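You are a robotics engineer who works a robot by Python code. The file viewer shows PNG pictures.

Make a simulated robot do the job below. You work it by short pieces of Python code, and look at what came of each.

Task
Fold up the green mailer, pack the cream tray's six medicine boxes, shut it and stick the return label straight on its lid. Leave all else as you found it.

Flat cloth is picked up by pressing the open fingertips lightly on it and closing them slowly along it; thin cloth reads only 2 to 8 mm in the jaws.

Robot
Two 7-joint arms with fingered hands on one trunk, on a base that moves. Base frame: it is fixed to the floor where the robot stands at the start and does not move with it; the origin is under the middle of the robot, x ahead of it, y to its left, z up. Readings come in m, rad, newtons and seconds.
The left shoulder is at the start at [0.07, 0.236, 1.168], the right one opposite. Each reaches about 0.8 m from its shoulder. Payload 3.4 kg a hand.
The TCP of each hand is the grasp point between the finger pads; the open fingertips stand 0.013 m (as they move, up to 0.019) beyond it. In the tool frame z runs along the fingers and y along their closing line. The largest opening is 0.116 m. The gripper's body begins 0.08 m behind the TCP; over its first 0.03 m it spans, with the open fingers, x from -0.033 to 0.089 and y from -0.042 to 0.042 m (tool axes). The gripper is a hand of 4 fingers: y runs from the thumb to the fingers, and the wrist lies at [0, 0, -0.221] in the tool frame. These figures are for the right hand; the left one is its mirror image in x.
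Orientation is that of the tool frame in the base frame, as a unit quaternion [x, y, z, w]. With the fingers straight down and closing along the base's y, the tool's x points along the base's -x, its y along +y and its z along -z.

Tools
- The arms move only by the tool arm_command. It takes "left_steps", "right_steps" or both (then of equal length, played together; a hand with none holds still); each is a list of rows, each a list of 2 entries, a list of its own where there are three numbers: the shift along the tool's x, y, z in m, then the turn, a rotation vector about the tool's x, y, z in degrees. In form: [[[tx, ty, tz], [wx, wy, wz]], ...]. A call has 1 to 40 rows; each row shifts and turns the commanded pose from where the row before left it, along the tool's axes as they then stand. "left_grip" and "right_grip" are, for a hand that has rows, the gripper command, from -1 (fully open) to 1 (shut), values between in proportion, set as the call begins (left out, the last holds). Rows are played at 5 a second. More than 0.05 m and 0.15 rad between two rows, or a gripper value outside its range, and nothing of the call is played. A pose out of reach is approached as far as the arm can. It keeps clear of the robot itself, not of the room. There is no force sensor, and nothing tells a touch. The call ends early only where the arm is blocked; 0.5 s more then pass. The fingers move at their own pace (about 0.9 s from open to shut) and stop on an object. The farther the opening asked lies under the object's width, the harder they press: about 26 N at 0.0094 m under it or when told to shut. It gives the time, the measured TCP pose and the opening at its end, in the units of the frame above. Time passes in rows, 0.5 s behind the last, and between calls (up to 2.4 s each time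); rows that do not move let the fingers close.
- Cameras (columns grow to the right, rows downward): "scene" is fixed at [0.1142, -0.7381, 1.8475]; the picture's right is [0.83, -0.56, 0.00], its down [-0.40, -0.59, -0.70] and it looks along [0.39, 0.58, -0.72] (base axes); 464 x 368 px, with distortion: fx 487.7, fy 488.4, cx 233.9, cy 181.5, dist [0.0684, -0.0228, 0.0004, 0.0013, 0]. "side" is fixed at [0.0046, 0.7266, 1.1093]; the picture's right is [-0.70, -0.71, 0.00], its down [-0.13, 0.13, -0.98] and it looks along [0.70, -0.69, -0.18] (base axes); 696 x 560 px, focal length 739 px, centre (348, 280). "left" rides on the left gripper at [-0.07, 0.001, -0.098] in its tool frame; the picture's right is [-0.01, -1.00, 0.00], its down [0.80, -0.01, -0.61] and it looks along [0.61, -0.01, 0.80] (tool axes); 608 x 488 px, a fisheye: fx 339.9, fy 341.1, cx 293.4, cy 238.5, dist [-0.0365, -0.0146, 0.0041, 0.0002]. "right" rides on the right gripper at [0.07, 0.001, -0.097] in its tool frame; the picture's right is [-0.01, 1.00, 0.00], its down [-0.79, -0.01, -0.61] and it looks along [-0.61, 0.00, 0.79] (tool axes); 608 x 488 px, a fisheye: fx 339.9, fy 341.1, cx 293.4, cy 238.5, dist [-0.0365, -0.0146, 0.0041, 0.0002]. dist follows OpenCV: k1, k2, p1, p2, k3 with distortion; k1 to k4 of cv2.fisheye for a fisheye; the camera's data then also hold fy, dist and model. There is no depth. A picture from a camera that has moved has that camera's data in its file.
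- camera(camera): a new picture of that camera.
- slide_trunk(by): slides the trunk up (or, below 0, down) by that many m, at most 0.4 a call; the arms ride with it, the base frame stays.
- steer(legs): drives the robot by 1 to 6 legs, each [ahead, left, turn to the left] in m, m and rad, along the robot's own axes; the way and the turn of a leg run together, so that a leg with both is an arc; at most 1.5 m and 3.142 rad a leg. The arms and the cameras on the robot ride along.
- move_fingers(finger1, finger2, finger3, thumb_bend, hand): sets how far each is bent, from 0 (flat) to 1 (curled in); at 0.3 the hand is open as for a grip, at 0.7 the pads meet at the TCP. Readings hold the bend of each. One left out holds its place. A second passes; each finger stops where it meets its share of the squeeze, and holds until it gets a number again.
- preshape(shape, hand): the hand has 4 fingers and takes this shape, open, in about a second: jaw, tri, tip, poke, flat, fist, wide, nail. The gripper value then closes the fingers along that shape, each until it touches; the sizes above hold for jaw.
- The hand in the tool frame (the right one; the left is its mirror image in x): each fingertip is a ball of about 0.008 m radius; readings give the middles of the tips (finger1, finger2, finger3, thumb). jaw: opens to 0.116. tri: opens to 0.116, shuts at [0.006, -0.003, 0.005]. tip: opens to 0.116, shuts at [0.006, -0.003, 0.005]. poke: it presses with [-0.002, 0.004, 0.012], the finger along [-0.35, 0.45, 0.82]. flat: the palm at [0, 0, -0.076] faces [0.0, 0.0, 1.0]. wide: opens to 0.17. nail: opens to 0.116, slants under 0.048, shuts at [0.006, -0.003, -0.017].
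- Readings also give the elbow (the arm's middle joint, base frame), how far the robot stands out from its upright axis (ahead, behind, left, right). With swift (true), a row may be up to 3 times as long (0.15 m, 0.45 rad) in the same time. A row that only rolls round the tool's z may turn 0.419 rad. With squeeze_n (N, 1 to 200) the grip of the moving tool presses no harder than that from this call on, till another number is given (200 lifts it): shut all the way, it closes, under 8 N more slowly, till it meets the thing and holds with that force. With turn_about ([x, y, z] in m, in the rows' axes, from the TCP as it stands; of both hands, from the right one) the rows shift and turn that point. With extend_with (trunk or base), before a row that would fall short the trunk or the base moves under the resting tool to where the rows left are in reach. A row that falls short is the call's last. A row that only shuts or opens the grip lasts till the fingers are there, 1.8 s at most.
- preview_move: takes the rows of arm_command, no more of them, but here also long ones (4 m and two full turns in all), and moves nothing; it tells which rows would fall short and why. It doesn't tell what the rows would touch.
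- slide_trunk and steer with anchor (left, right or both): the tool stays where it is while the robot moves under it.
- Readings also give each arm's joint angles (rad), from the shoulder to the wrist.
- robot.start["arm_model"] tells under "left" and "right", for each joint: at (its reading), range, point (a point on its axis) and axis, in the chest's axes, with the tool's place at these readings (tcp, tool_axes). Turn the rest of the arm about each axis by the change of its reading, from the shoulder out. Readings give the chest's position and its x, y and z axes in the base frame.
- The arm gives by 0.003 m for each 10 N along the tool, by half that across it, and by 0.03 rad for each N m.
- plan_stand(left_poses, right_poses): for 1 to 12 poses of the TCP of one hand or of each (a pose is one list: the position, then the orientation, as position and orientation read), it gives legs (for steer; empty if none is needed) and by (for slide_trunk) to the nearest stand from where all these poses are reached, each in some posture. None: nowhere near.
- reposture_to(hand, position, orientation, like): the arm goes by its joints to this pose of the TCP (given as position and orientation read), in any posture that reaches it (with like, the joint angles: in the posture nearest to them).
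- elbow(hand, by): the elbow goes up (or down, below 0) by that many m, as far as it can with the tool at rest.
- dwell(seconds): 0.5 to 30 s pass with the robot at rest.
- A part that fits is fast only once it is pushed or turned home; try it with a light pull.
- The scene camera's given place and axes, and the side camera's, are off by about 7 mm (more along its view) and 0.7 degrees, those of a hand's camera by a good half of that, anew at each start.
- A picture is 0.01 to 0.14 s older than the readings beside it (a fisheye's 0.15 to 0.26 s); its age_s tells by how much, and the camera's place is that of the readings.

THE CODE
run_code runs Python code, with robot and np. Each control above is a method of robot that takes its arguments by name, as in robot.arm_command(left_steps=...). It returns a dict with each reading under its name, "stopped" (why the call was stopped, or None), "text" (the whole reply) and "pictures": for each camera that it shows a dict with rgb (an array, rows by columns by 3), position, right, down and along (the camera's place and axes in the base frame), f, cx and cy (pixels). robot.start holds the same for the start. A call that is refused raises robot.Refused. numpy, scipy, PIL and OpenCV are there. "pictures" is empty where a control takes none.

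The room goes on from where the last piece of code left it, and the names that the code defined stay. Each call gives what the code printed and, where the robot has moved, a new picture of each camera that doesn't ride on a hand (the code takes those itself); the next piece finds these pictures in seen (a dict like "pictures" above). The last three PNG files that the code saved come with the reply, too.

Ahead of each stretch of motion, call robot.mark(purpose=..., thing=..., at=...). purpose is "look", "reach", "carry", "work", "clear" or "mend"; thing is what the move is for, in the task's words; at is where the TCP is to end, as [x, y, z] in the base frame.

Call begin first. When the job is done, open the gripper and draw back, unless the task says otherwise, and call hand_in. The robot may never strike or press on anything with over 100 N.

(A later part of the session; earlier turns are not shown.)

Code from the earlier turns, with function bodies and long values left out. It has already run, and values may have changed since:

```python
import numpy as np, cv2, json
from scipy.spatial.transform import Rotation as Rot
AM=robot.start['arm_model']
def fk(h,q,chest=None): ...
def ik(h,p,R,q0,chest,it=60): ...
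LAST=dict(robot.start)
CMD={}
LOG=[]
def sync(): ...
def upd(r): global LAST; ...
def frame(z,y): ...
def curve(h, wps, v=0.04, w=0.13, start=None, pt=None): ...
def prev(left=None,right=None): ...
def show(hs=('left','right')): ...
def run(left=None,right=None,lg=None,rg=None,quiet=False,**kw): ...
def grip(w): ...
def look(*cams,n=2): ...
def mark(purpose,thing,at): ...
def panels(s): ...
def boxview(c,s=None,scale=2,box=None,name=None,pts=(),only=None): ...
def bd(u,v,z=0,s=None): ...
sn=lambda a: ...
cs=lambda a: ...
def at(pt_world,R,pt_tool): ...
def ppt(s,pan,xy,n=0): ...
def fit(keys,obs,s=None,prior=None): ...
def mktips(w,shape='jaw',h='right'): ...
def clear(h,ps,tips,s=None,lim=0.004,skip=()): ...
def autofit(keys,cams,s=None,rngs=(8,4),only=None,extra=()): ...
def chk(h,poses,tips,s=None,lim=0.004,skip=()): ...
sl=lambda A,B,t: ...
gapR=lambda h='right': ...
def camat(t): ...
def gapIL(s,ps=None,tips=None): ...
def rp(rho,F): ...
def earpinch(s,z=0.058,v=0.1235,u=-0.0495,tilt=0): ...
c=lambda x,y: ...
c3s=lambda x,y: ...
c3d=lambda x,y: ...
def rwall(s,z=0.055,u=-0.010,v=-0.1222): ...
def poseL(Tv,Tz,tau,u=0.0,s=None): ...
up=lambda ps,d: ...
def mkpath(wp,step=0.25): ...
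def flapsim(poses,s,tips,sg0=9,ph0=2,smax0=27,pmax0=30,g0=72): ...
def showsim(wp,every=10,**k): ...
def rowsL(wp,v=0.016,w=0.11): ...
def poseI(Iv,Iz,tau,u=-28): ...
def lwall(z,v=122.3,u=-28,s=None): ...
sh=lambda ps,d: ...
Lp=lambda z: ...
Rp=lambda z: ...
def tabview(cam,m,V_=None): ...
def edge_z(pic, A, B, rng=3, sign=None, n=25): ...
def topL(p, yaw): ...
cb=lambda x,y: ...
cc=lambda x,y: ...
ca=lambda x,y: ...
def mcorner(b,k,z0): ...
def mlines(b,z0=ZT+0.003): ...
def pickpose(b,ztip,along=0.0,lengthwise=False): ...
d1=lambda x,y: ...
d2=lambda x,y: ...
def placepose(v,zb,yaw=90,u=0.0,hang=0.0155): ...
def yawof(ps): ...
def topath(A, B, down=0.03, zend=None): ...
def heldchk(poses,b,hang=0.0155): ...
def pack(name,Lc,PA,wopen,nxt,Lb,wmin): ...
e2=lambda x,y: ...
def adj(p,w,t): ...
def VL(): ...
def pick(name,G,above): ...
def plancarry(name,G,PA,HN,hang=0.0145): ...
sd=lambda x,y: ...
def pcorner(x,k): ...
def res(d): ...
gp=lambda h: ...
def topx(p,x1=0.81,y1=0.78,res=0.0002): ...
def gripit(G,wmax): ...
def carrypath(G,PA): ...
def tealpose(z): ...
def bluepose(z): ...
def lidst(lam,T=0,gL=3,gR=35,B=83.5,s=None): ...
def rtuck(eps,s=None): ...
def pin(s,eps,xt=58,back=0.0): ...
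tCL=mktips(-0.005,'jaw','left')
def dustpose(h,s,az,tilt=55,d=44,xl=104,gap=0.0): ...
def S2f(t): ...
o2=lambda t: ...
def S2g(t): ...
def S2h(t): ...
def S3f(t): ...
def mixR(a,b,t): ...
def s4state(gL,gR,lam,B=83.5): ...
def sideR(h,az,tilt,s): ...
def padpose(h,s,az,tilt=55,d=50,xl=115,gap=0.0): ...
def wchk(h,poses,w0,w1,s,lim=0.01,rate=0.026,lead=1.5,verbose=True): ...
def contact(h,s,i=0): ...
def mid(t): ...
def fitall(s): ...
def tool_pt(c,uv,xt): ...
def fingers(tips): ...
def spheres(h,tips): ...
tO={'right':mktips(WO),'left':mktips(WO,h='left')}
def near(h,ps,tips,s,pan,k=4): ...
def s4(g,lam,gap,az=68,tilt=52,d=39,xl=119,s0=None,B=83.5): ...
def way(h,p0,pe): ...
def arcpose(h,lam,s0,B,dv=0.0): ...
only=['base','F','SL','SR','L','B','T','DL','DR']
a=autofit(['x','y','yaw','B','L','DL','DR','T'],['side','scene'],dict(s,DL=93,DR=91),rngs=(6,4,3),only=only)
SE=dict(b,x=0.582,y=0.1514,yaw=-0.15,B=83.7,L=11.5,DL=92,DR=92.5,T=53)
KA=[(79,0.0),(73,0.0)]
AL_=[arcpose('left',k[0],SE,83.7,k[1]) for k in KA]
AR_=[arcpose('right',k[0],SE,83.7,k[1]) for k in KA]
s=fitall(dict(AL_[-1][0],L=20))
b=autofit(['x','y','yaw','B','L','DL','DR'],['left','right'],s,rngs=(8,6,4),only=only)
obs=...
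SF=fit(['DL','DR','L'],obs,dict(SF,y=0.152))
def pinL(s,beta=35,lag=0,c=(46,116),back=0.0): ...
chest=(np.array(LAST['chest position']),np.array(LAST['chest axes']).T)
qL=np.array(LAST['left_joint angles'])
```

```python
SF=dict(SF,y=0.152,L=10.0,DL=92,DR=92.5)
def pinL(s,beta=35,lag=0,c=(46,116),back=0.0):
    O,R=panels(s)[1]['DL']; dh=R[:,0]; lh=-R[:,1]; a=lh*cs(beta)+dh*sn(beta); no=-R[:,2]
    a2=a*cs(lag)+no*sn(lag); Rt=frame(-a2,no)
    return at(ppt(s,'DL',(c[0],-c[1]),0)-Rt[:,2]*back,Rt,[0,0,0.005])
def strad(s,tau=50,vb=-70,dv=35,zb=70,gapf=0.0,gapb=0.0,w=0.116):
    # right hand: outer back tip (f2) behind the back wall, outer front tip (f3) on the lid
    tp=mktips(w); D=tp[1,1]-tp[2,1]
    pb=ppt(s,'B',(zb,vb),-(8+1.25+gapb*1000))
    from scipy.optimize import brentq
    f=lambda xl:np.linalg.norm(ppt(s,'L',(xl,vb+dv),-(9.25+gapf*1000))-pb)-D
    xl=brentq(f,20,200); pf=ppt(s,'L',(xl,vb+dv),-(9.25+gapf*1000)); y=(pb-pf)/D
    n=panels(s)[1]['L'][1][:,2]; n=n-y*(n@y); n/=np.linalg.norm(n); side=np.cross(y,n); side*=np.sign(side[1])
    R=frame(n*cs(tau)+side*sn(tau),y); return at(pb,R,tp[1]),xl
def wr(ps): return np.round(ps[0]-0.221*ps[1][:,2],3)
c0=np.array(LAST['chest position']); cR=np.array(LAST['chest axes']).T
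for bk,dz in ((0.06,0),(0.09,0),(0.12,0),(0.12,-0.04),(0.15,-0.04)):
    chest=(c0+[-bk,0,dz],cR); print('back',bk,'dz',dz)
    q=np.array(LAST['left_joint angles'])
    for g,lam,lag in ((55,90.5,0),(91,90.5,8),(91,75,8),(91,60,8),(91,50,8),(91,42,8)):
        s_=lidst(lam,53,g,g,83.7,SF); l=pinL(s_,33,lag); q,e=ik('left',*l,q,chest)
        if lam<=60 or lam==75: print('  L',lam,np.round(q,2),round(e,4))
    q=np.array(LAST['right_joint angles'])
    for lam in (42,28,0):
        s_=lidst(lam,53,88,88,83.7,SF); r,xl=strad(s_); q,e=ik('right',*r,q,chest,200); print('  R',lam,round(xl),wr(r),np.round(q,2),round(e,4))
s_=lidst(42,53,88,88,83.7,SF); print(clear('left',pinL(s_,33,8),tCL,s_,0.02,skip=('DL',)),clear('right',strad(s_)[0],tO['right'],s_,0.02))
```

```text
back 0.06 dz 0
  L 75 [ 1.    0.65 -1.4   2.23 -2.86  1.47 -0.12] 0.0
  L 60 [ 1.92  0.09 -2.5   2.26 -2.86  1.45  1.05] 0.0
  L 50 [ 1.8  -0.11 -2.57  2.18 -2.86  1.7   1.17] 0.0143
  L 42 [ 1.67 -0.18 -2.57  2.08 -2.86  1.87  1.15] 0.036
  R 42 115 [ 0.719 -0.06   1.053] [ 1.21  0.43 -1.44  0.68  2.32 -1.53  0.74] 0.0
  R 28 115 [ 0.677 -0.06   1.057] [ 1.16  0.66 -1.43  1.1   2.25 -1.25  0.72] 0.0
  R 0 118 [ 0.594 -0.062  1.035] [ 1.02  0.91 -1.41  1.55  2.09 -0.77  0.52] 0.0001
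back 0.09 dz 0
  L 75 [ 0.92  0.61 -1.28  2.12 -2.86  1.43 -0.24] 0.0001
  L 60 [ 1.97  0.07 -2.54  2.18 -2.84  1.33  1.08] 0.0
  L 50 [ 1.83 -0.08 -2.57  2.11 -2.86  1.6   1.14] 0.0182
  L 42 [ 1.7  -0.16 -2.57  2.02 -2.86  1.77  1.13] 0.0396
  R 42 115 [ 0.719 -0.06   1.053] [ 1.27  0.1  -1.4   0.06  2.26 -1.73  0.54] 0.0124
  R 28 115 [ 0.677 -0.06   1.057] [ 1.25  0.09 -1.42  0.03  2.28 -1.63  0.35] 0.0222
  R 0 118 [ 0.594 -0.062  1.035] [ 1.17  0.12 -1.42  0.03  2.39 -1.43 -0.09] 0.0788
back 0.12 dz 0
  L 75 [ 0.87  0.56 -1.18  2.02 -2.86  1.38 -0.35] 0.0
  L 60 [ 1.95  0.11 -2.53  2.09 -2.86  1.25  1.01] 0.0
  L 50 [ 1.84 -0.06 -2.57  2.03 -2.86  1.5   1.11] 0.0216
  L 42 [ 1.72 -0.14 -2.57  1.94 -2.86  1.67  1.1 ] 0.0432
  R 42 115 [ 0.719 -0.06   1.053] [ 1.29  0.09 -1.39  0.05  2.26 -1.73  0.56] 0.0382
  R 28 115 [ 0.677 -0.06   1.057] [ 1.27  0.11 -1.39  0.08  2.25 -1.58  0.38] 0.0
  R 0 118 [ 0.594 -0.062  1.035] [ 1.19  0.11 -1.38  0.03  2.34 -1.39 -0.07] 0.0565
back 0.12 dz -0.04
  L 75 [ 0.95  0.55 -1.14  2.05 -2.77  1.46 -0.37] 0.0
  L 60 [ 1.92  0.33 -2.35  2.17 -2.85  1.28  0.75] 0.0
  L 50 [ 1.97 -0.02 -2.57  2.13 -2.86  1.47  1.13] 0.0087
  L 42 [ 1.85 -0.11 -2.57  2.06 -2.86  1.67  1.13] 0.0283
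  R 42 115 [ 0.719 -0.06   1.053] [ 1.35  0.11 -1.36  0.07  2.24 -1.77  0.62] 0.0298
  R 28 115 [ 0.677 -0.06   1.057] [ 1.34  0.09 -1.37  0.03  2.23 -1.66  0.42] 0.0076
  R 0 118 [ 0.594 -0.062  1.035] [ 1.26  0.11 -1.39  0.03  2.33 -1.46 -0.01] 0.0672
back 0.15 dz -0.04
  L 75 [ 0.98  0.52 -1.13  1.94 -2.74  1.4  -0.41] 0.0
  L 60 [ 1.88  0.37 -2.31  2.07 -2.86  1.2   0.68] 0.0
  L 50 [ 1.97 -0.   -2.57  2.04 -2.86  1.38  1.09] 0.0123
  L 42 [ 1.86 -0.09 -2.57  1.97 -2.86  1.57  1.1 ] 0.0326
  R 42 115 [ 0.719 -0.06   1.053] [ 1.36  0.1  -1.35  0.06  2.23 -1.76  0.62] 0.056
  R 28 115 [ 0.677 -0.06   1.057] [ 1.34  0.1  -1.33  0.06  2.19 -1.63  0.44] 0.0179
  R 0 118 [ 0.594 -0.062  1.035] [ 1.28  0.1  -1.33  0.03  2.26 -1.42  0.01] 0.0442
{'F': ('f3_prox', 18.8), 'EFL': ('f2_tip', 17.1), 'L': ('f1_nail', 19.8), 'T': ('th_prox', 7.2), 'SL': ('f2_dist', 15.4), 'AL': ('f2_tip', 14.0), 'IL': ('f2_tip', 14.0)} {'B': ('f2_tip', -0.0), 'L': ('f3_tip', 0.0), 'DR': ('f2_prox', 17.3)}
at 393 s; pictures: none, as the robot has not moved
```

```python
def ik6(h,p,R,q0,chest,q3,it=40):
    q=np.array(q0,float); q[2]=q3; idx=[0,1,3,4,5,6]
    for k in range(it):
        pp,RR,J=fk(h,q,chest); e=np.r_[p-pp,0.3*Rot.from_matrix(R@RR.T).as_rotvec()]
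        if np.linalg.norm(e)<3e-4: break
        Jm=np.array([np.r_[np.cross(a,pp-o),0.3*a] for o,a in J]).T[:,idx]
        dq=np.linalg.solve(Jm.T@Jm+1e-5*np.eye(6),Jm.T@e); dq*=min(1,0.4/max(np.abs(dq).max(),1e-9)); q[idx]+=dq
    return q,np.linalg.norm(e)
def margin(h,q):
    rg=np.array(AM[h]['range']); return float(np.minimum(q-rg[:,0],rg[:,1]-q).min())
def best(h,ps,q0,chest,q3s):
    out=[]; q=np.array(q0)
    for q3 in q3s:
        qq,e=ik6(h,*ps,q,chest,q3)
        if e<1e-3: q=qq; out.append((round(margin(h,qq),2),q3,qq))
    return max(out,key=lambda a:a[0]) if out else (-9,0,q0)
import time; t0=time.time()
q3s=[-1.0,-1.3,-1.6,-1.9,-2.2,-2.45]
qs=[0.9,0.5,-1.0,2.2,-2.8,1.5,-0.3]
for bk,dz,lf in ((0.07,-0.08,0),(0.07,-0.16,0),(0.10,-0.16,0),(0.10,-0.24,0),(0.10,-0.16,-0.08),(0.10,-0.16,0.06)):
    chest=(c0+[-bk,lf,dz],cR); row=[]
    for beta,lag in ((31,0),(31,10)):
        row.append([best('left',pinL(lidst(lam,53,91,91,83.7,SF),beta,lag),qs,chest,q3s)[:2] for lam in (90,70,55,48,42)])
    print(bk,dz,lf,row)
print(time.time()-t0)
```

```text
0.07 -0.08 0 [[(0.63, -1.9), (0.28, -1.6), (0.17, -2.2), (0.12, -2.45), (0.09, -2.45)], [(0.55, -1.6), (0.2, -1.6), (0.08, -2.45), (-0.12, -2.45), (-0.33, -2.45)]]
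0.07 -0.16 0 [[(0.67, -1.9), (0.29, -1.6), (0.12, -1.9), (0.11, -2.2), (0.07, -2.2)], [(0.62, -1.6), (0.2, -1.0), (0.03, -1.9), (0.01, -2.45), (0.03, -2.45)]]
0.1 -0.16 0 [[(0.67, -1.9), (0.38, -1.6), (0.21, -1.9), (0.18, -2.2), (0.12, -2.45)], [(0.7, -1.6), (0.3, -1.3), (0.12, -1.9), (0.1, -2.45), (-0.02, -2.45)]]
0.1 -0.24 0 [[(0.63, -1.9), (0.47, -1.6), (0.22, -1.6), (0.15, -1.9), (0.13, -2.2)], [(0.64, -1.9), (0.39, -1.3), (0.13, -1.3), (0.06, -1.6), (0.03, -2.2)]]
0.1 -0.16 -0.08 [[(0.67, -1.9), (0.23, -1.0), (0.03, -1.9), (0.01, -2.45), (-0.14, -2.45)], [(0.64, -1.6), (0.18, -1.0), (-0.01, -2.2), (-0.22, -2.45), (-0.46, -2.45)]]
0.1 -0.16 0.06 [[(0.59, -1.9), (0.55, -1.9), (0.36, -1.9), (0.33, -2.2), (0.28, -2.2)], [(0.69, -1.6), (0.44, -1.6), (0.27, -2.2), (0.19, -2.2), (-0.02, -2.2)]]
2.194777727127075
at 393 s; pictures: none, as the robot has not moved
```

```python
def tuckL(s,eps=68,xt=52,vc=-40,w=0.04,gap=0.0,az=0):
    # left hand from the front and above, closing line across; the upper (back) tips press the tuck's outer face
    dd=bd(cs(az),-sn(az),0,s); R=frame(dd*cs(eps)-np.array([0,0,sn(eps)]),bd(sn(az),cs(az),0,s))
    return at(ppt(s,'T',(xt,vc),-(9.25+gap*1000)),R,[-0.019,0,0.005])
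q3L=[-1.0,-1.3,-1.6,-1.9,-2.1,-2.3]; q3R=[-1.0,-1.3,-1.6,-1.9]
qsR=[1.1,1.3,-1.5,2.0,2.1,-0.6,0.5]; qsR2=[1.2,0.5,-1.4,0.9,2.3,-1.4,0.7]
for bk,dz,lf in ((0.08,-0.12,0.06),(0.08,-0.16,0.06),(0.08,-0.20,0.06),(0.08,-0.16,0.10),(0.08,-0.12,0.10),(0.11,-0.16,0.06),(0.11,-0.16,0.10)):
    chest=(c0+[-bk,lf,dz],cR)
    a_=[best('left',pinL(lidst(lam,53,91,91,83.7,SF),32,2),qs,chest,q3L)[:2] for lam in (90,70,55,48,42)]
    b_=[best('right',padpose('right',lidst(lam,53,g,g,83.7,SF),72,52,45,112),qsR,chest,q3R)[0] for lam,g in ((90,55),(70,91),(50,91),(42,91))]
    c_=[best('right',strad(lidst(lam,53,88,88,83.7,SF),50,-75,55)[0],qsR2,chest,q3R)[0] for lam in (42,28,0)]
    d_=[best('left',tuckL(lidst(lam,T,88,88,83.7,SF),68,vc=-60),qs,chest,q3L)[:2] for lam,T in ((30,53),(22,100))]
    print(bk,dz,lf,a_,b_,c_,d_)
for lam in (42,28,0):
    s_=lidst(lam,53,88,88,83.7,SF); r,xl=strad(s_,50,-75,55); print(lam,round(xl),wr(r),np.round(r[1].T,2).tolist(),clear('right',r,tO['right'],s_,0.02))
```

```text
0.08 -0.12 0.06 [(0.65, -1.9), (0.44, -1.9), (0.33, -2.1), (0.18, -2.3), (0.22, -2.3)] [0.57, 0.46, 0.38, 0.37] [0.44, 0.63, 0.81] [(0.07, -1.6), (0.07, -1.6)]
0.08 -0.16 0.06 [(0.64, -1.9), (0.45, -1.9), (0.3, -1.9), (0.29, -2.1), (0.09, -2.3)] [0.57, 0.46, 0.37, 0.34] [0.41, 0.58, 0.78] [(0.07, -1.6), (0.07, -1.6)]
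0.08 -0.2 0.06 [(0.62, -1.9), (0.48, -1.9), (0.3, -1.9), (0.26, -2.1), (0.24, -2.1)] [0.57, 0.49, 0.37, 0.34] [0.35, 0.53, 0.78] [(0.07, -1.6), (0.07, -1.6)]
0.08 -0.16 0.1 [(0.53, -1.6), (0.52, -1.9), (0.35, -1.9), (0.27, -2.1), (0.18, -2.1)] [0.52, 0.52, 0.46, 0.44] [0.32, 0.52, 0.82] [(-0.1, -1.6), (-0.1, -1.6)]
0.08 -0.12 0.1 [(0.54, -1.6), (0.51, -1.9), (0.31, -2.1), (0.24, -2.1), (0.02, -2.3)] [0.51, 0.52, 0.48, 0.46] [0.37, 0.57, 0.83] [(-0.1, -1.6), (-0.1, -1.6)]
0.11 -0.16 0.06 [(0.61, -1.9), (0.55, -1.9), (0.38, -2.1), (0.25, -2.1), (0.25, -2.3)] [0.63, 0.58, 0.48, 0.45] [0.25, 0.52, 0.92] [(0.07, -1.6), (0.07, -1.6)]
0.11 -0.16 0.1 [(0.51, -1.6), (0.53, -1.9), (0.36, -1.9), (0.34, -2.1), (0.14, -2.1)] [0.59, 0.51, 0.51, 0.52] [-9, 0.46, 0.85] [(-0.1, -1.6), (-0.11, -1.6)]
42 107 [ 0.703 -0.047  1.067] [[0.75, 0.56, 0.35], [0.62, -0.42, -0.66], [-0.22, 0.72, -0.66]] {'B': ('f2_tip', -0.0), 'L': ('f3_tip', 0.0), 'DR': ('f2_mid', 15.7)}
28 108 [ 0.657 -0.049  1.067] [[0.66, 0.55, 0.51], [0.75, -0.42, -0.51], [-0.07, 0.72, -0.69]] {'B': ('f2_dist', -2.0), 'EBR': ('f2_prox', 19.3), 'L': ('f2_dist', -2.0), 'DR': ('f2_mid', 13.2), 'AR': ('f2_prox', 19.9), 'IR': ('f2_prox', 19.9)}
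0 110 [ 0.572 -0.051  1.035] [[0.37, 0.54, 0.76], [0.9, -0.42, -0.14], [0.25, 0.73, -0.64]] {'B': ('f2_dist', -6.8), 'EBR': ('f2_prox', 14.6), 'L': ('f2_dist', -6.8), 'DR': ('f2_prox', 8.7), 'SR': ('f2_prox', 16.8), 'AR': ('f2_prox', 11.3), 'IR': ('f2_prox', 11.3)}
at 393 s; pictures: none, as the robot has not moved
```

```python
SG=dict(SF,L=5.8,DL=55,DR=55.5)   # expected at rest
lamG=180-83.7-5.8
RL=[padpose('left',lidst(l_,53,g,g,83.7,SF),az,tl,d,xl,gp) for l_,g,az,tl,d,xl,gp in ((87.5,82,67,52,62,106,0),(89,68,64,51,60,110,0),(lamG,55,60,49,59,118,0.004))]
RR=[padpose('right',lidst(l_,53,g,g,83.7,SF),az,52,d,xl,gp) for l_,g,az,d,xl,gp in ((87.5,82,69,60,106,0),(89,68,71,52,109,0),(lamG,55,73,45,112,0.008))]
pre=pinL(SG,32,2,back=0.045)
WP=0.03
l2=curve('left',[((RL[-1][0]+pre[0])/2+[-0.012,0.012,0.012],sl(RL[-1][1],pre[1],0.5)),pre],v=0.035,w=0.13,start=RL[-1])
print(np.round(CMD['left'][0],3),[np.round(p[0],3) for p in RL+l2]); print(np.round(CMD['right'][0],3),[np.round(p[0],3) for p in RR])
print(clear('left',RL[-1],tO['left'],SG,0.015),clear('right',RR[-1],tO['right'],SG,0.015))
for lead in (0,2):
    print('lead',lead)
    for i,ps in enumerate([RL[-1]]*lead+l2): print(i,clear('left',ps,mktips(max(WP,0.116-0.026*(i+1)),h='left'),SG,0.015))
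for bk in (0.03,0.015,0): print(bk,clear('left',pinL(SG,32,2,back=bk),mktips(WP,h='left'),SG,0.015))
prev(RL+l2,RR)
```

```text
[0.533 0.262 0.963] [array([0.541, 0.273, 0.968]), array([0.552, 0.282, 0.974]), array([0.567, 0.292, 0.984]), array([0.571, 0.306, 1.007]), array([0.579, 0.312, 1.022]), array([0.594, 0.312, 1.031]), array([0.615, 0.309, 1.036])]
[0.532 0.043 0.963] [array([0.541, 0.03 , 0.968]), array([0.557, 0.017, 0.973]), array([0.577, 0.002, 0.977])]
{'DL': ('f1_tip', 4.0)} {'DR': ('f1_tip', 8.4)}
lead 0
0 {'DL': ('f1_tip', 11.9)}
1 {}
2 {}
3 {}
lead 2
0 {'DL': ('f1_tip', -7.8)}
1 {'DL': ('f1_dist', -3.6)}
2 {'DL': ('f1_nail', 6.7)}
3 {'DL': ('f1_nail', 13.7)}
4 {}
5 {}
0.03 {'DL': ('f3_tip', 14.4)}
0.015 {'DL': ('th_tip', 13.2)}
0 {'DL': ('f2_tip', 13.7)}
every row is in reach
at 393 s; pictures: scene, side
```

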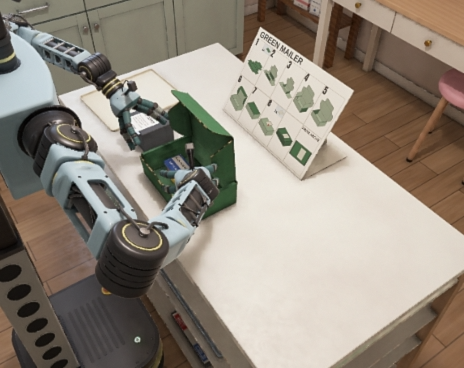

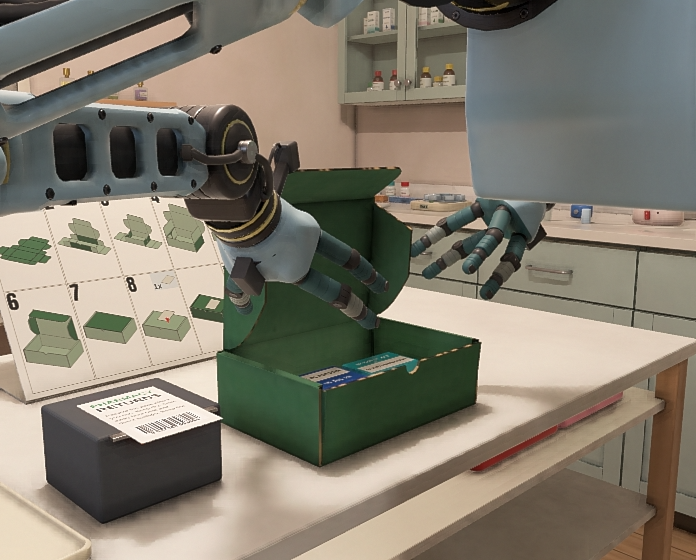

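```python
mark('mend','mailer left dust flap',pre[0])
ok=run(RL+l2[:1],RR,quiet=True)
ok=ok and run(l2[1:],None,lg=grip(WP))
if ok:
    r=upd(robot.steer(legs=[[-0.08,0.06,0.0]],anchor='both')); print(r['stopped'],r['t'],r['robot x, y, heading'])
    show()
    if not r['stopped']:
        r=upd(robot.slide_trunk(by=-0.16,anchor='both')); print(r['stopped'],r['t'],r['chest position'])
    show(); sync()
    s=fitall(SG)
```

```text
t 395.8
left p [0.615  0.3085 1.0359] err mm [-0.3 -0.3  0.2] deg [ 0.1  0.  -0. ] w 0.0394 q [ 0.93  0.87 -0.93  2.32 -2.09  1.45 -0.96] elb [0.42 0.65 1.13]
None 398.7 [0.0966, 0.282, -0.009]
left p [0.6148 0.3068 1.0362] err mm [-0.5 -2.   0.5] deg [0.1 0.2 0.2] w 0.0299 q [ 1.07  0.55 -1.03  1.92 -2.16  1.45 -1.04] elb [0.39 0.64 1.12]
right p [0.5772 0.0015 0.9782] err mm [ 0.  -0.9  1.1] deg [0.  0.1 0.2] w 0.1156 q [ 1.21  1.39 -1.51  1.67  2.43 -0.93  0.13] elb [ 0.24 -0.22  1.2 ]
None 401.7 [0.0992, 0.2791, 1.0709]
left p [0.615  0.3067 1.0361] err mm [-0.3 -2.1  0.4] deg [0.1 0.  0.1] w 0.0299 q [ 1.4   0.42 -0.87  1.77 -1.92  1.74 -1.04] elb [0.42 0.61 1.04]
right p [0.5783 0.0011 0.9788] err mm [ 1.1 -1.3  1.7] deg [0.  0.1 0.2] w 0.1156 q [ 1.49  1.44 -1.35  1.74  2.35 -1.22  0.51] elb [ 0.23 -0.22  1.07]
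['side', 'scene'] 120 {'x': 0.5805, 'y': 0.1548, 'yaw': -0.2, 'L': 1.4}
at 402 s; pictures: scene, side, a.png, b.png, c.png
```

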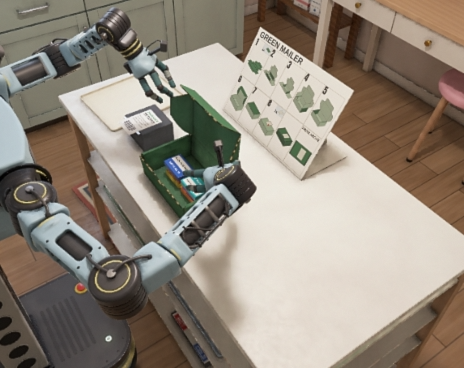

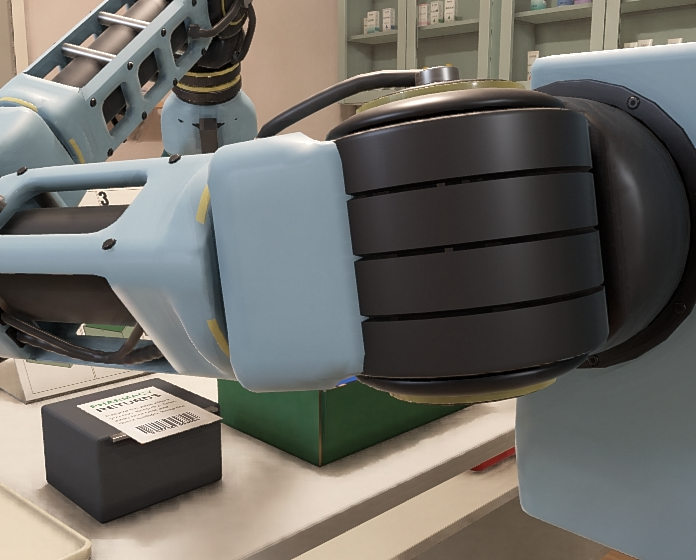

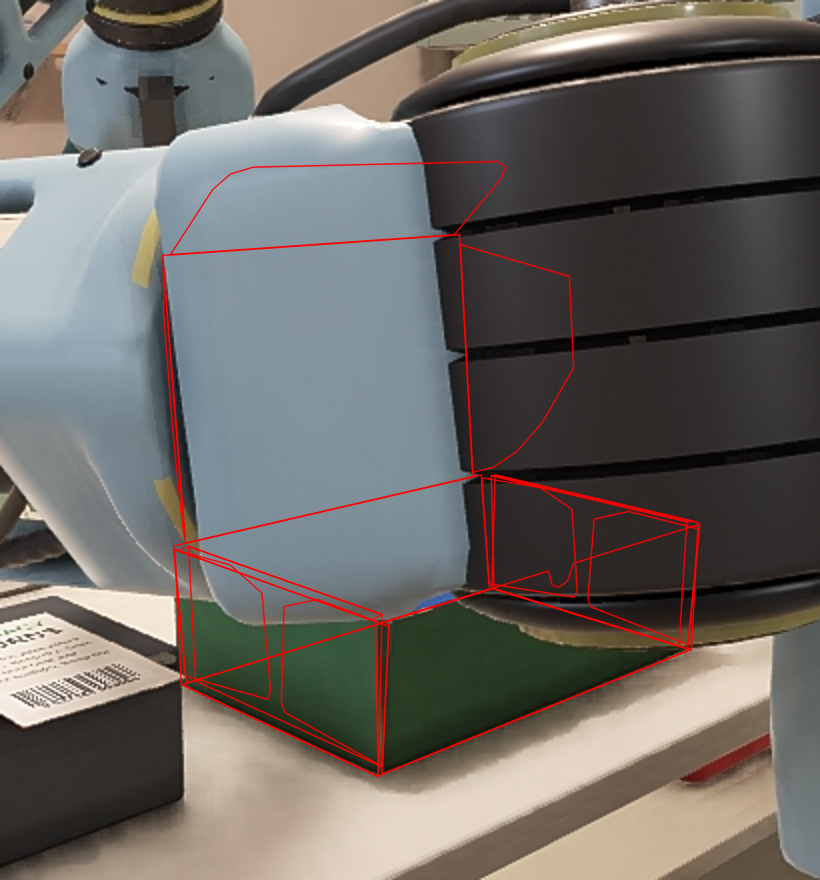

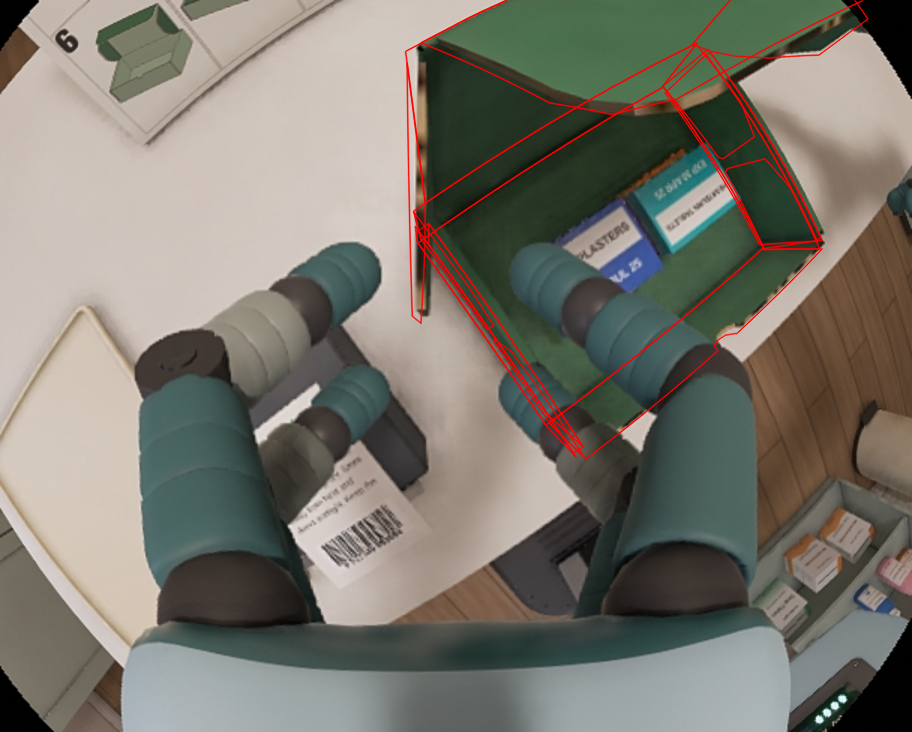

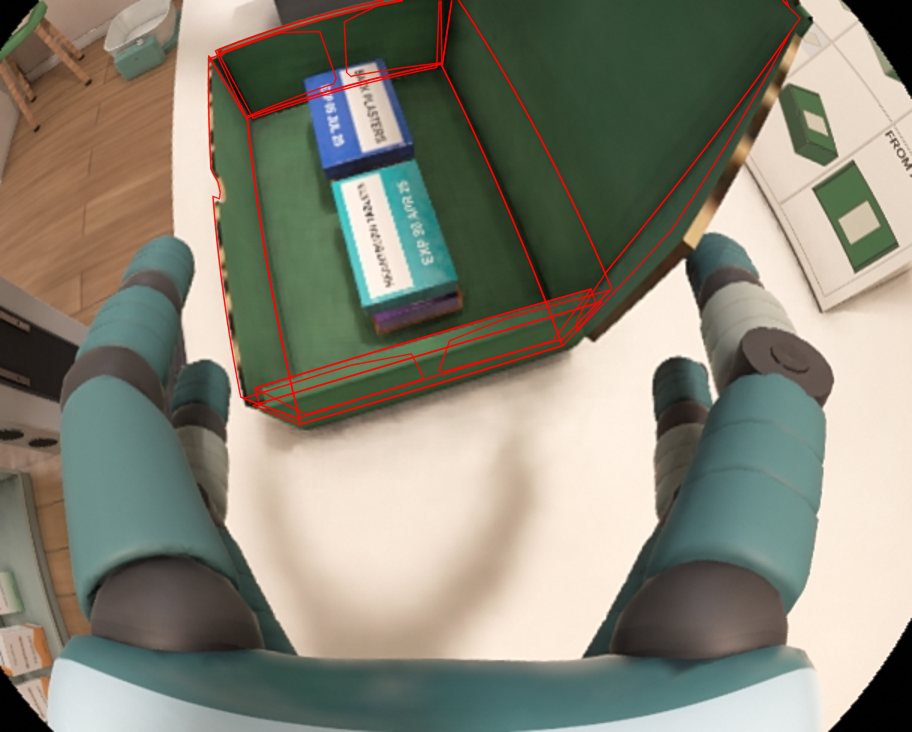

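```python
s=dict(SG,x=0.5815,y=0.1518,yaw=-0.1,L=2.5,DL=53,DR=52)
obs=[('right','DR',(70,129),np.array([690,243])/1.5),('right','DR',(70,70),np.array([591,339])/1.5),('right','DR',(0,153),np.array([806,32])/1.5),
     ('left','DL',(70,-129),np.array([424,312])/1.5),('left','DL',(0,-153),np.array([423,66])/1.5),('left','L',(159.5,114),np.array([421,46])/1.5),('right','L',(159.5,-114),np.array([811,17])/1.5)]
s=fit(['L','DL','DR','y'],obs,s)
s=autofit(['x','y','yaw','L','DL','DR','T'],['left','right'],s,rngs=(6,4,3),only=['base','F','SL','SR','L','DL','DR','T'],extra=obs*3)
SH=s; print(contact('right',s))
boxview('left',s,1.5,None,'b.png'); boxview('right',s,1.5,None,'c.png'); boxview('scene',s,4,(100,50,290,240),'a.png')
```

```text
{'L': 1.5, 'DL': 57.1, 'DR': 53.4, 'y': 0.153} res [-0.3  0.9 -1.3  0.8 -7.7  3.3 -0.  -1.  -8.8 -5.  -8.3  0.5 -3.9  3.2]
['left', 'right'] 120 {'x': 0.5823, 'y': 0.1503, 'yaw': 0.7, 'L': 1.9, 'DL': 54.5, 'DR': 55.7, 'T': 54.5}
[ 52.4 111.5 -13.1]
at 402 s; pictures: b.png, c.png, a.png
```

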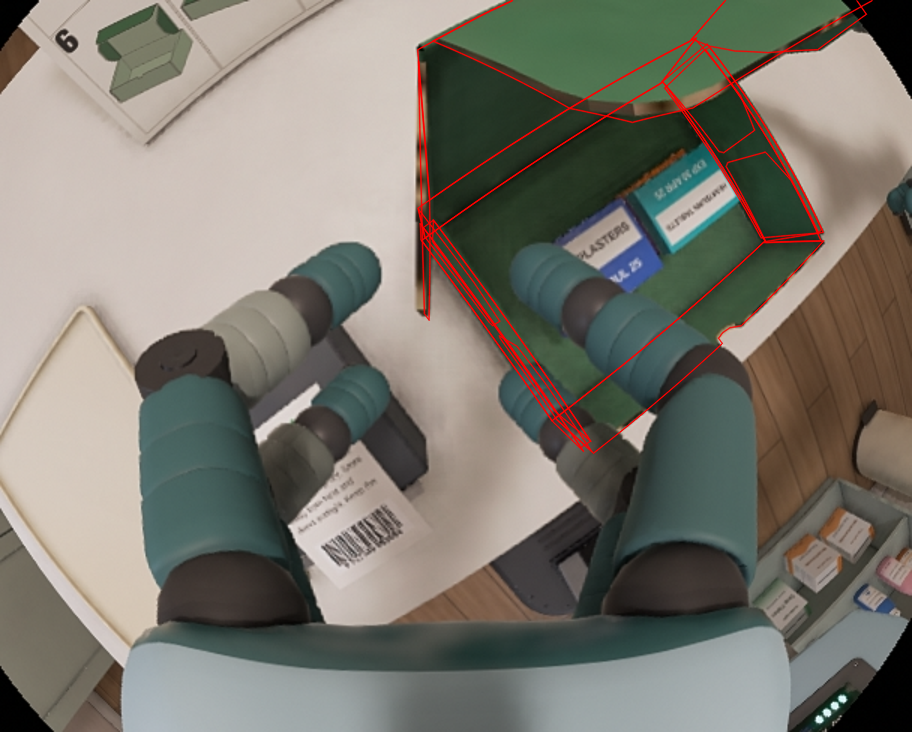

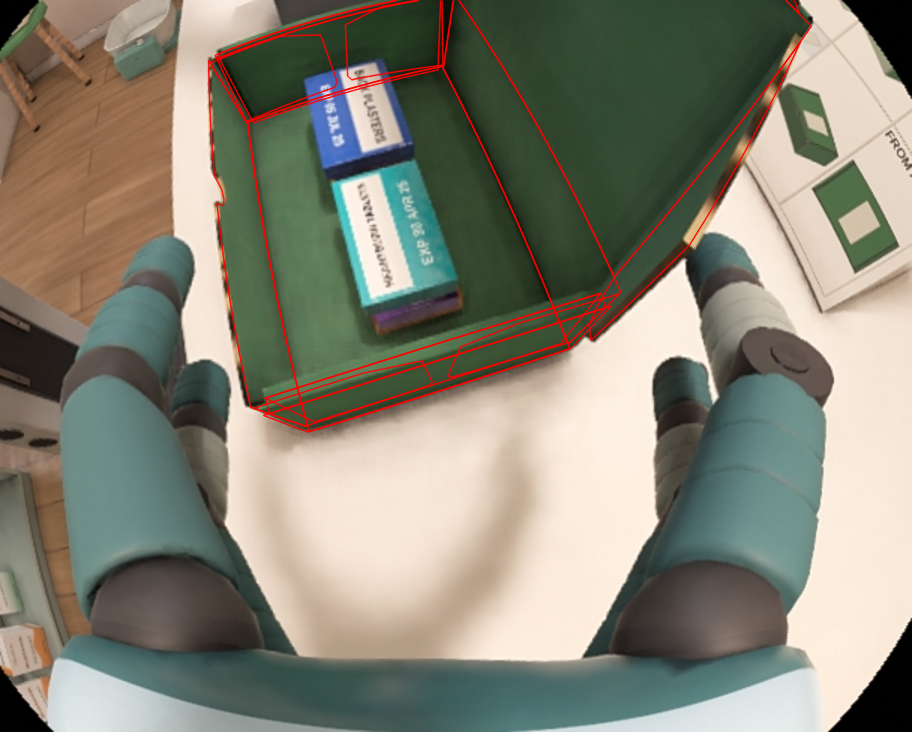

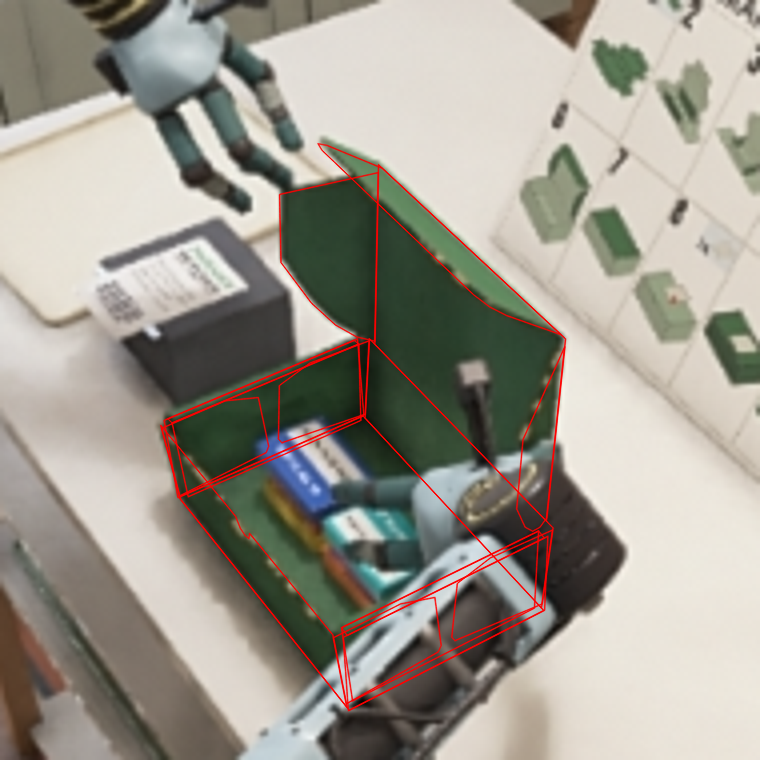

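```python
SH=dict(SH,x=0.582,y=0.151,yaw=0.2,L=1.7,DL=54.7,DR=55,T=54)
lamH=180-83.7-1.7
BETA,LAG,PC=32,2,(46,116)
adv=curve('left',[pinL(SH,BETA,LAG,PC,0.02),pinL(SH,BETA,LAG,PC,0)],v=0.02,w=0.1)
wchk('left',adv,0.03,0.03,SH,0.012)
KB=[(60,lamH),(67,lamH),(74,lamH),(81,93.5),(87,90),(91,85),(92,78),(92,71),(92,64),(92,57),(92,50.5),(92,45),(92,42)]
SS=[lidst(l_,54,g,g,83.7,SH) for g,l_ in KB]
LA=[pinL(s_,BETA,LAG,PC) for s_ in SS]
RA=[padpose('right',s_,73,52,48,112,-0.0008 if i else 0.0) for i,s_ in enumerate(SS)]
chk('left',LA,tCL,SS,0.012,skip=('DL',)); chk('right',RA,tO['right'],SS,0.012,skip=('DR',))
print(len(adv)); prev(adv+LA,[CMD['right']]*len(adv)+RA)
```

```text
left 2 {'T': ('th_prox', 9.9)}
left 3 {'T': ('th_prox', 7.0)}
left 4 {'T': ('th_prox', 4.5)}
left 5 {'T': ('th_prox', 3.1)}
left 6 {'T': ('th_prox', 2.8)}
left 7 {'T': ('th_prox', 2.8)}
left 8 {'T': ('th_prox', 2.8)}
left 9 {'T': ('th_prox', 2.8)}
left 10 {'T': ('th_prox', 2.8)}
left 11 {'T': ('th_prox', 2.8)}
left 12 {'T': ('th_prox', 2.8)}
right 12 {'SR': ('f2_tip', 9.0), 'AR': ('f2_tip', 9.0)}
3
every row is in reach
at 402 s; pictures: scene, side
```

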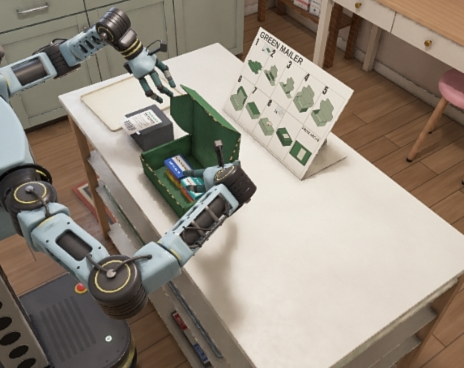

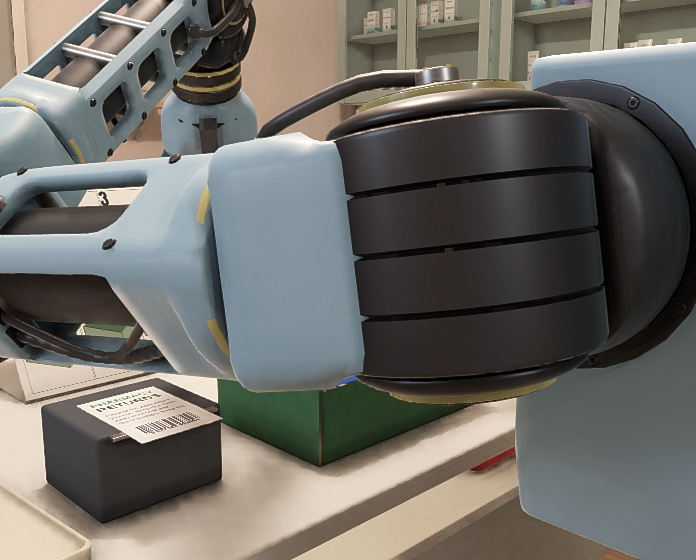

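```python
for BETA,LAG in ((34,4),(34,2),(33,2),(32,2)):
    adv=curve('left',[pinL(SH,BETA,LAG,PC,0.02),pinL(SH,BETA,LAG,PC,0)],v=0.02,w=0.1)
    LA=[pinL(s_,BETA,LAG,PC) for s_ in SS]
    if prev(adv+LA,[CMD['right']]*len(adv)+RA): break
print(BETA,LAG,clear('left',LA[-1],tCL,SS[-1],0.02,skip=('DL',))); wchk('left',adv,0.03,0.03,SH,0.012)
mark('reach','mailer left dust flap',adv[-1][0])
run(adv,None,quiet=True)
run([adv[-1]]*7,None,lg=1,squeeze_n=200)
print(gapR('left'),np.round(np.array(LAST['left_fingertips'])*1000,1).tolist())
look('scene','left','right')
boxview('left',SH,1.5,None,'b.png'); boxview('right',SH,1.5,None,'c.png')
```

```text
every row is in reach
34 4 {'F': ('f3_prox', 19.2), 'EFL': ('f2_dist', 16.4), 'L': ('th_nail', 19.8), 'T': ('th_prox', 5.4), 'SL': ('f2_dist', 15.0), 'AL': ('f2_tip', 13.7), 'IL': ('f2_tip', 13.7)}
t 406.1
left p [0.641  0.2929 0.9984] err mm [-0.5 -0.8 -1.3] deg [ 0.2 -0.   0.2] w 0.0008 q [ 1.34  0.39 -0.9   1.65 -1.94  1.64 -1.11] elb [0.43 0.6  1.03]
12.5 [[-19.3, 6.0, 4.1], [18.9, 7.0, 3.8], [19.8, -5.9, 4.2], [-18.9, -6.0, 2.7]]
at 406 s; pictures: scene, side, b.png, c.png
```

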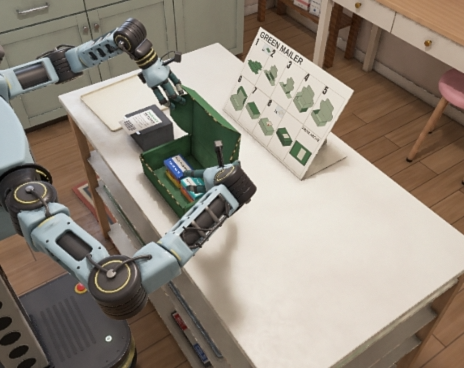

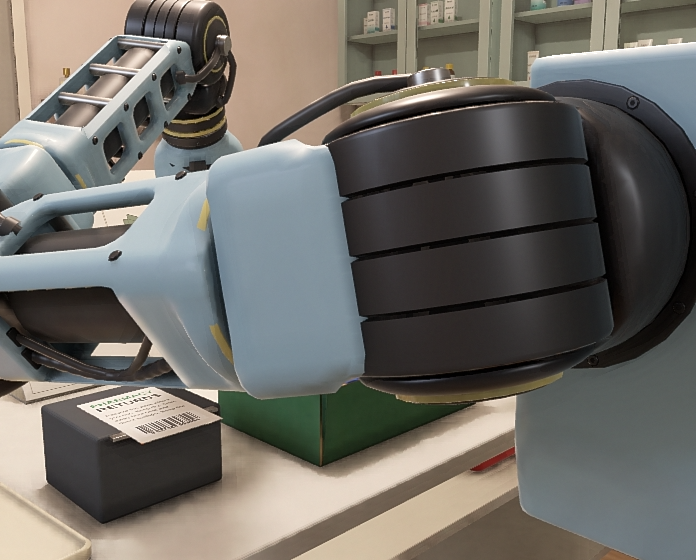

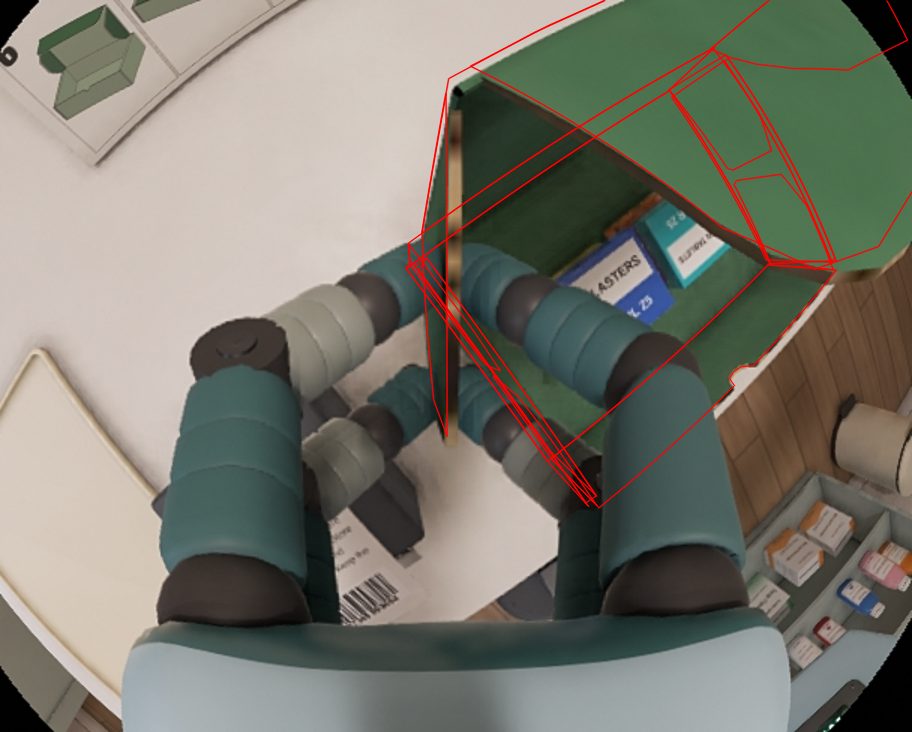

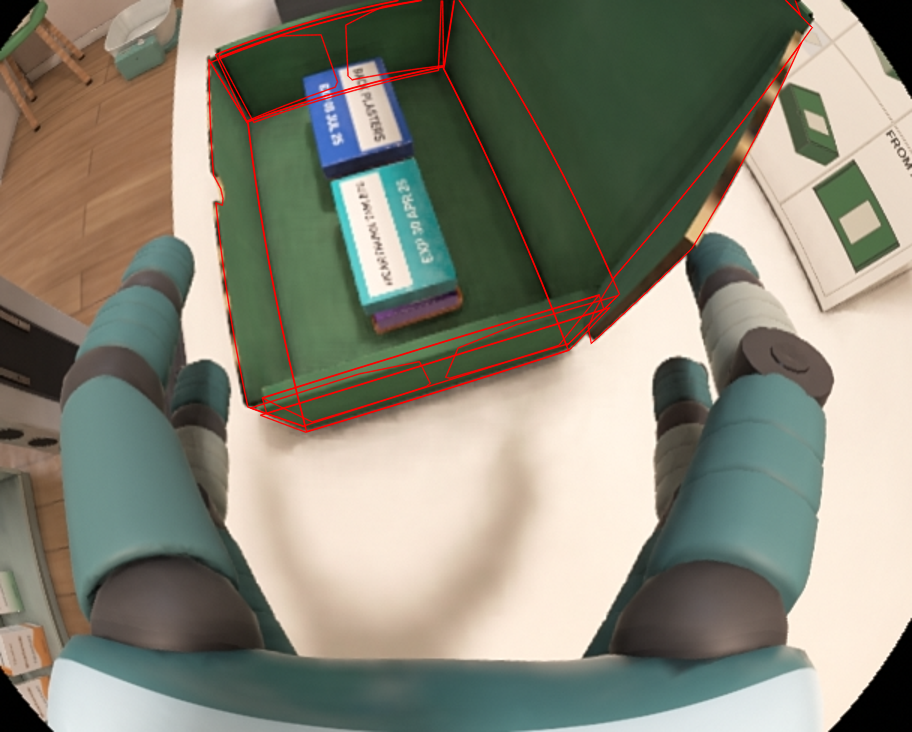

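```python
mark('work','mailer lid',LA[6][0])
run(LA[:7],RA[:7])
look('scene','side','left','right')
s=autofit(['x','y','yaw','L'],['scene','right'],SS[6],rngs=(8,5,3),only=['base','F','SL','SR','L','T'])
print(contact('left',s,0),contact('left',s,1),contact('right',s),gapR('left'))
boxview('scene',s,4,(100,50,290,240),'a.png'); boxview('left',s,1.5,None,'b.png'); boxview('right',s,1.5,None,'c.png')
```

```text
t 408.2
left p [0.5986 0.2646 0.984 ] err mm [-0.2  0.9 -0.1] deg [ 0.2  0.2 -0.1] w 0.0007 q [ 1.54  0.31 -1.32  1.97 -2.33  1.76 -0.08] elb [0.44 0.57 1.06]
right p [0.5335 0.0337 0.9649] err mm [-0.6 -0.7  0.5] deg [ 0.2  0.  -0.2] w 0.1157 q [ 1.46  1.57 -1.35  1.98  2.35 -1.1   0.57] elb [ 0.19 -0.23  1.08]
['scene', 'right'] 140 {'x': 0.5803, 'y': 0.1521, 'yaw': 0.1, 'L': 18.2}
[  29.2 -126.7   -5.8] [  61.  -105.6   -6.9] [ 45.2 111.8 -11.3] 12.2
at 408 s; pictures: scene, side, a.png, b.png, c.png
```

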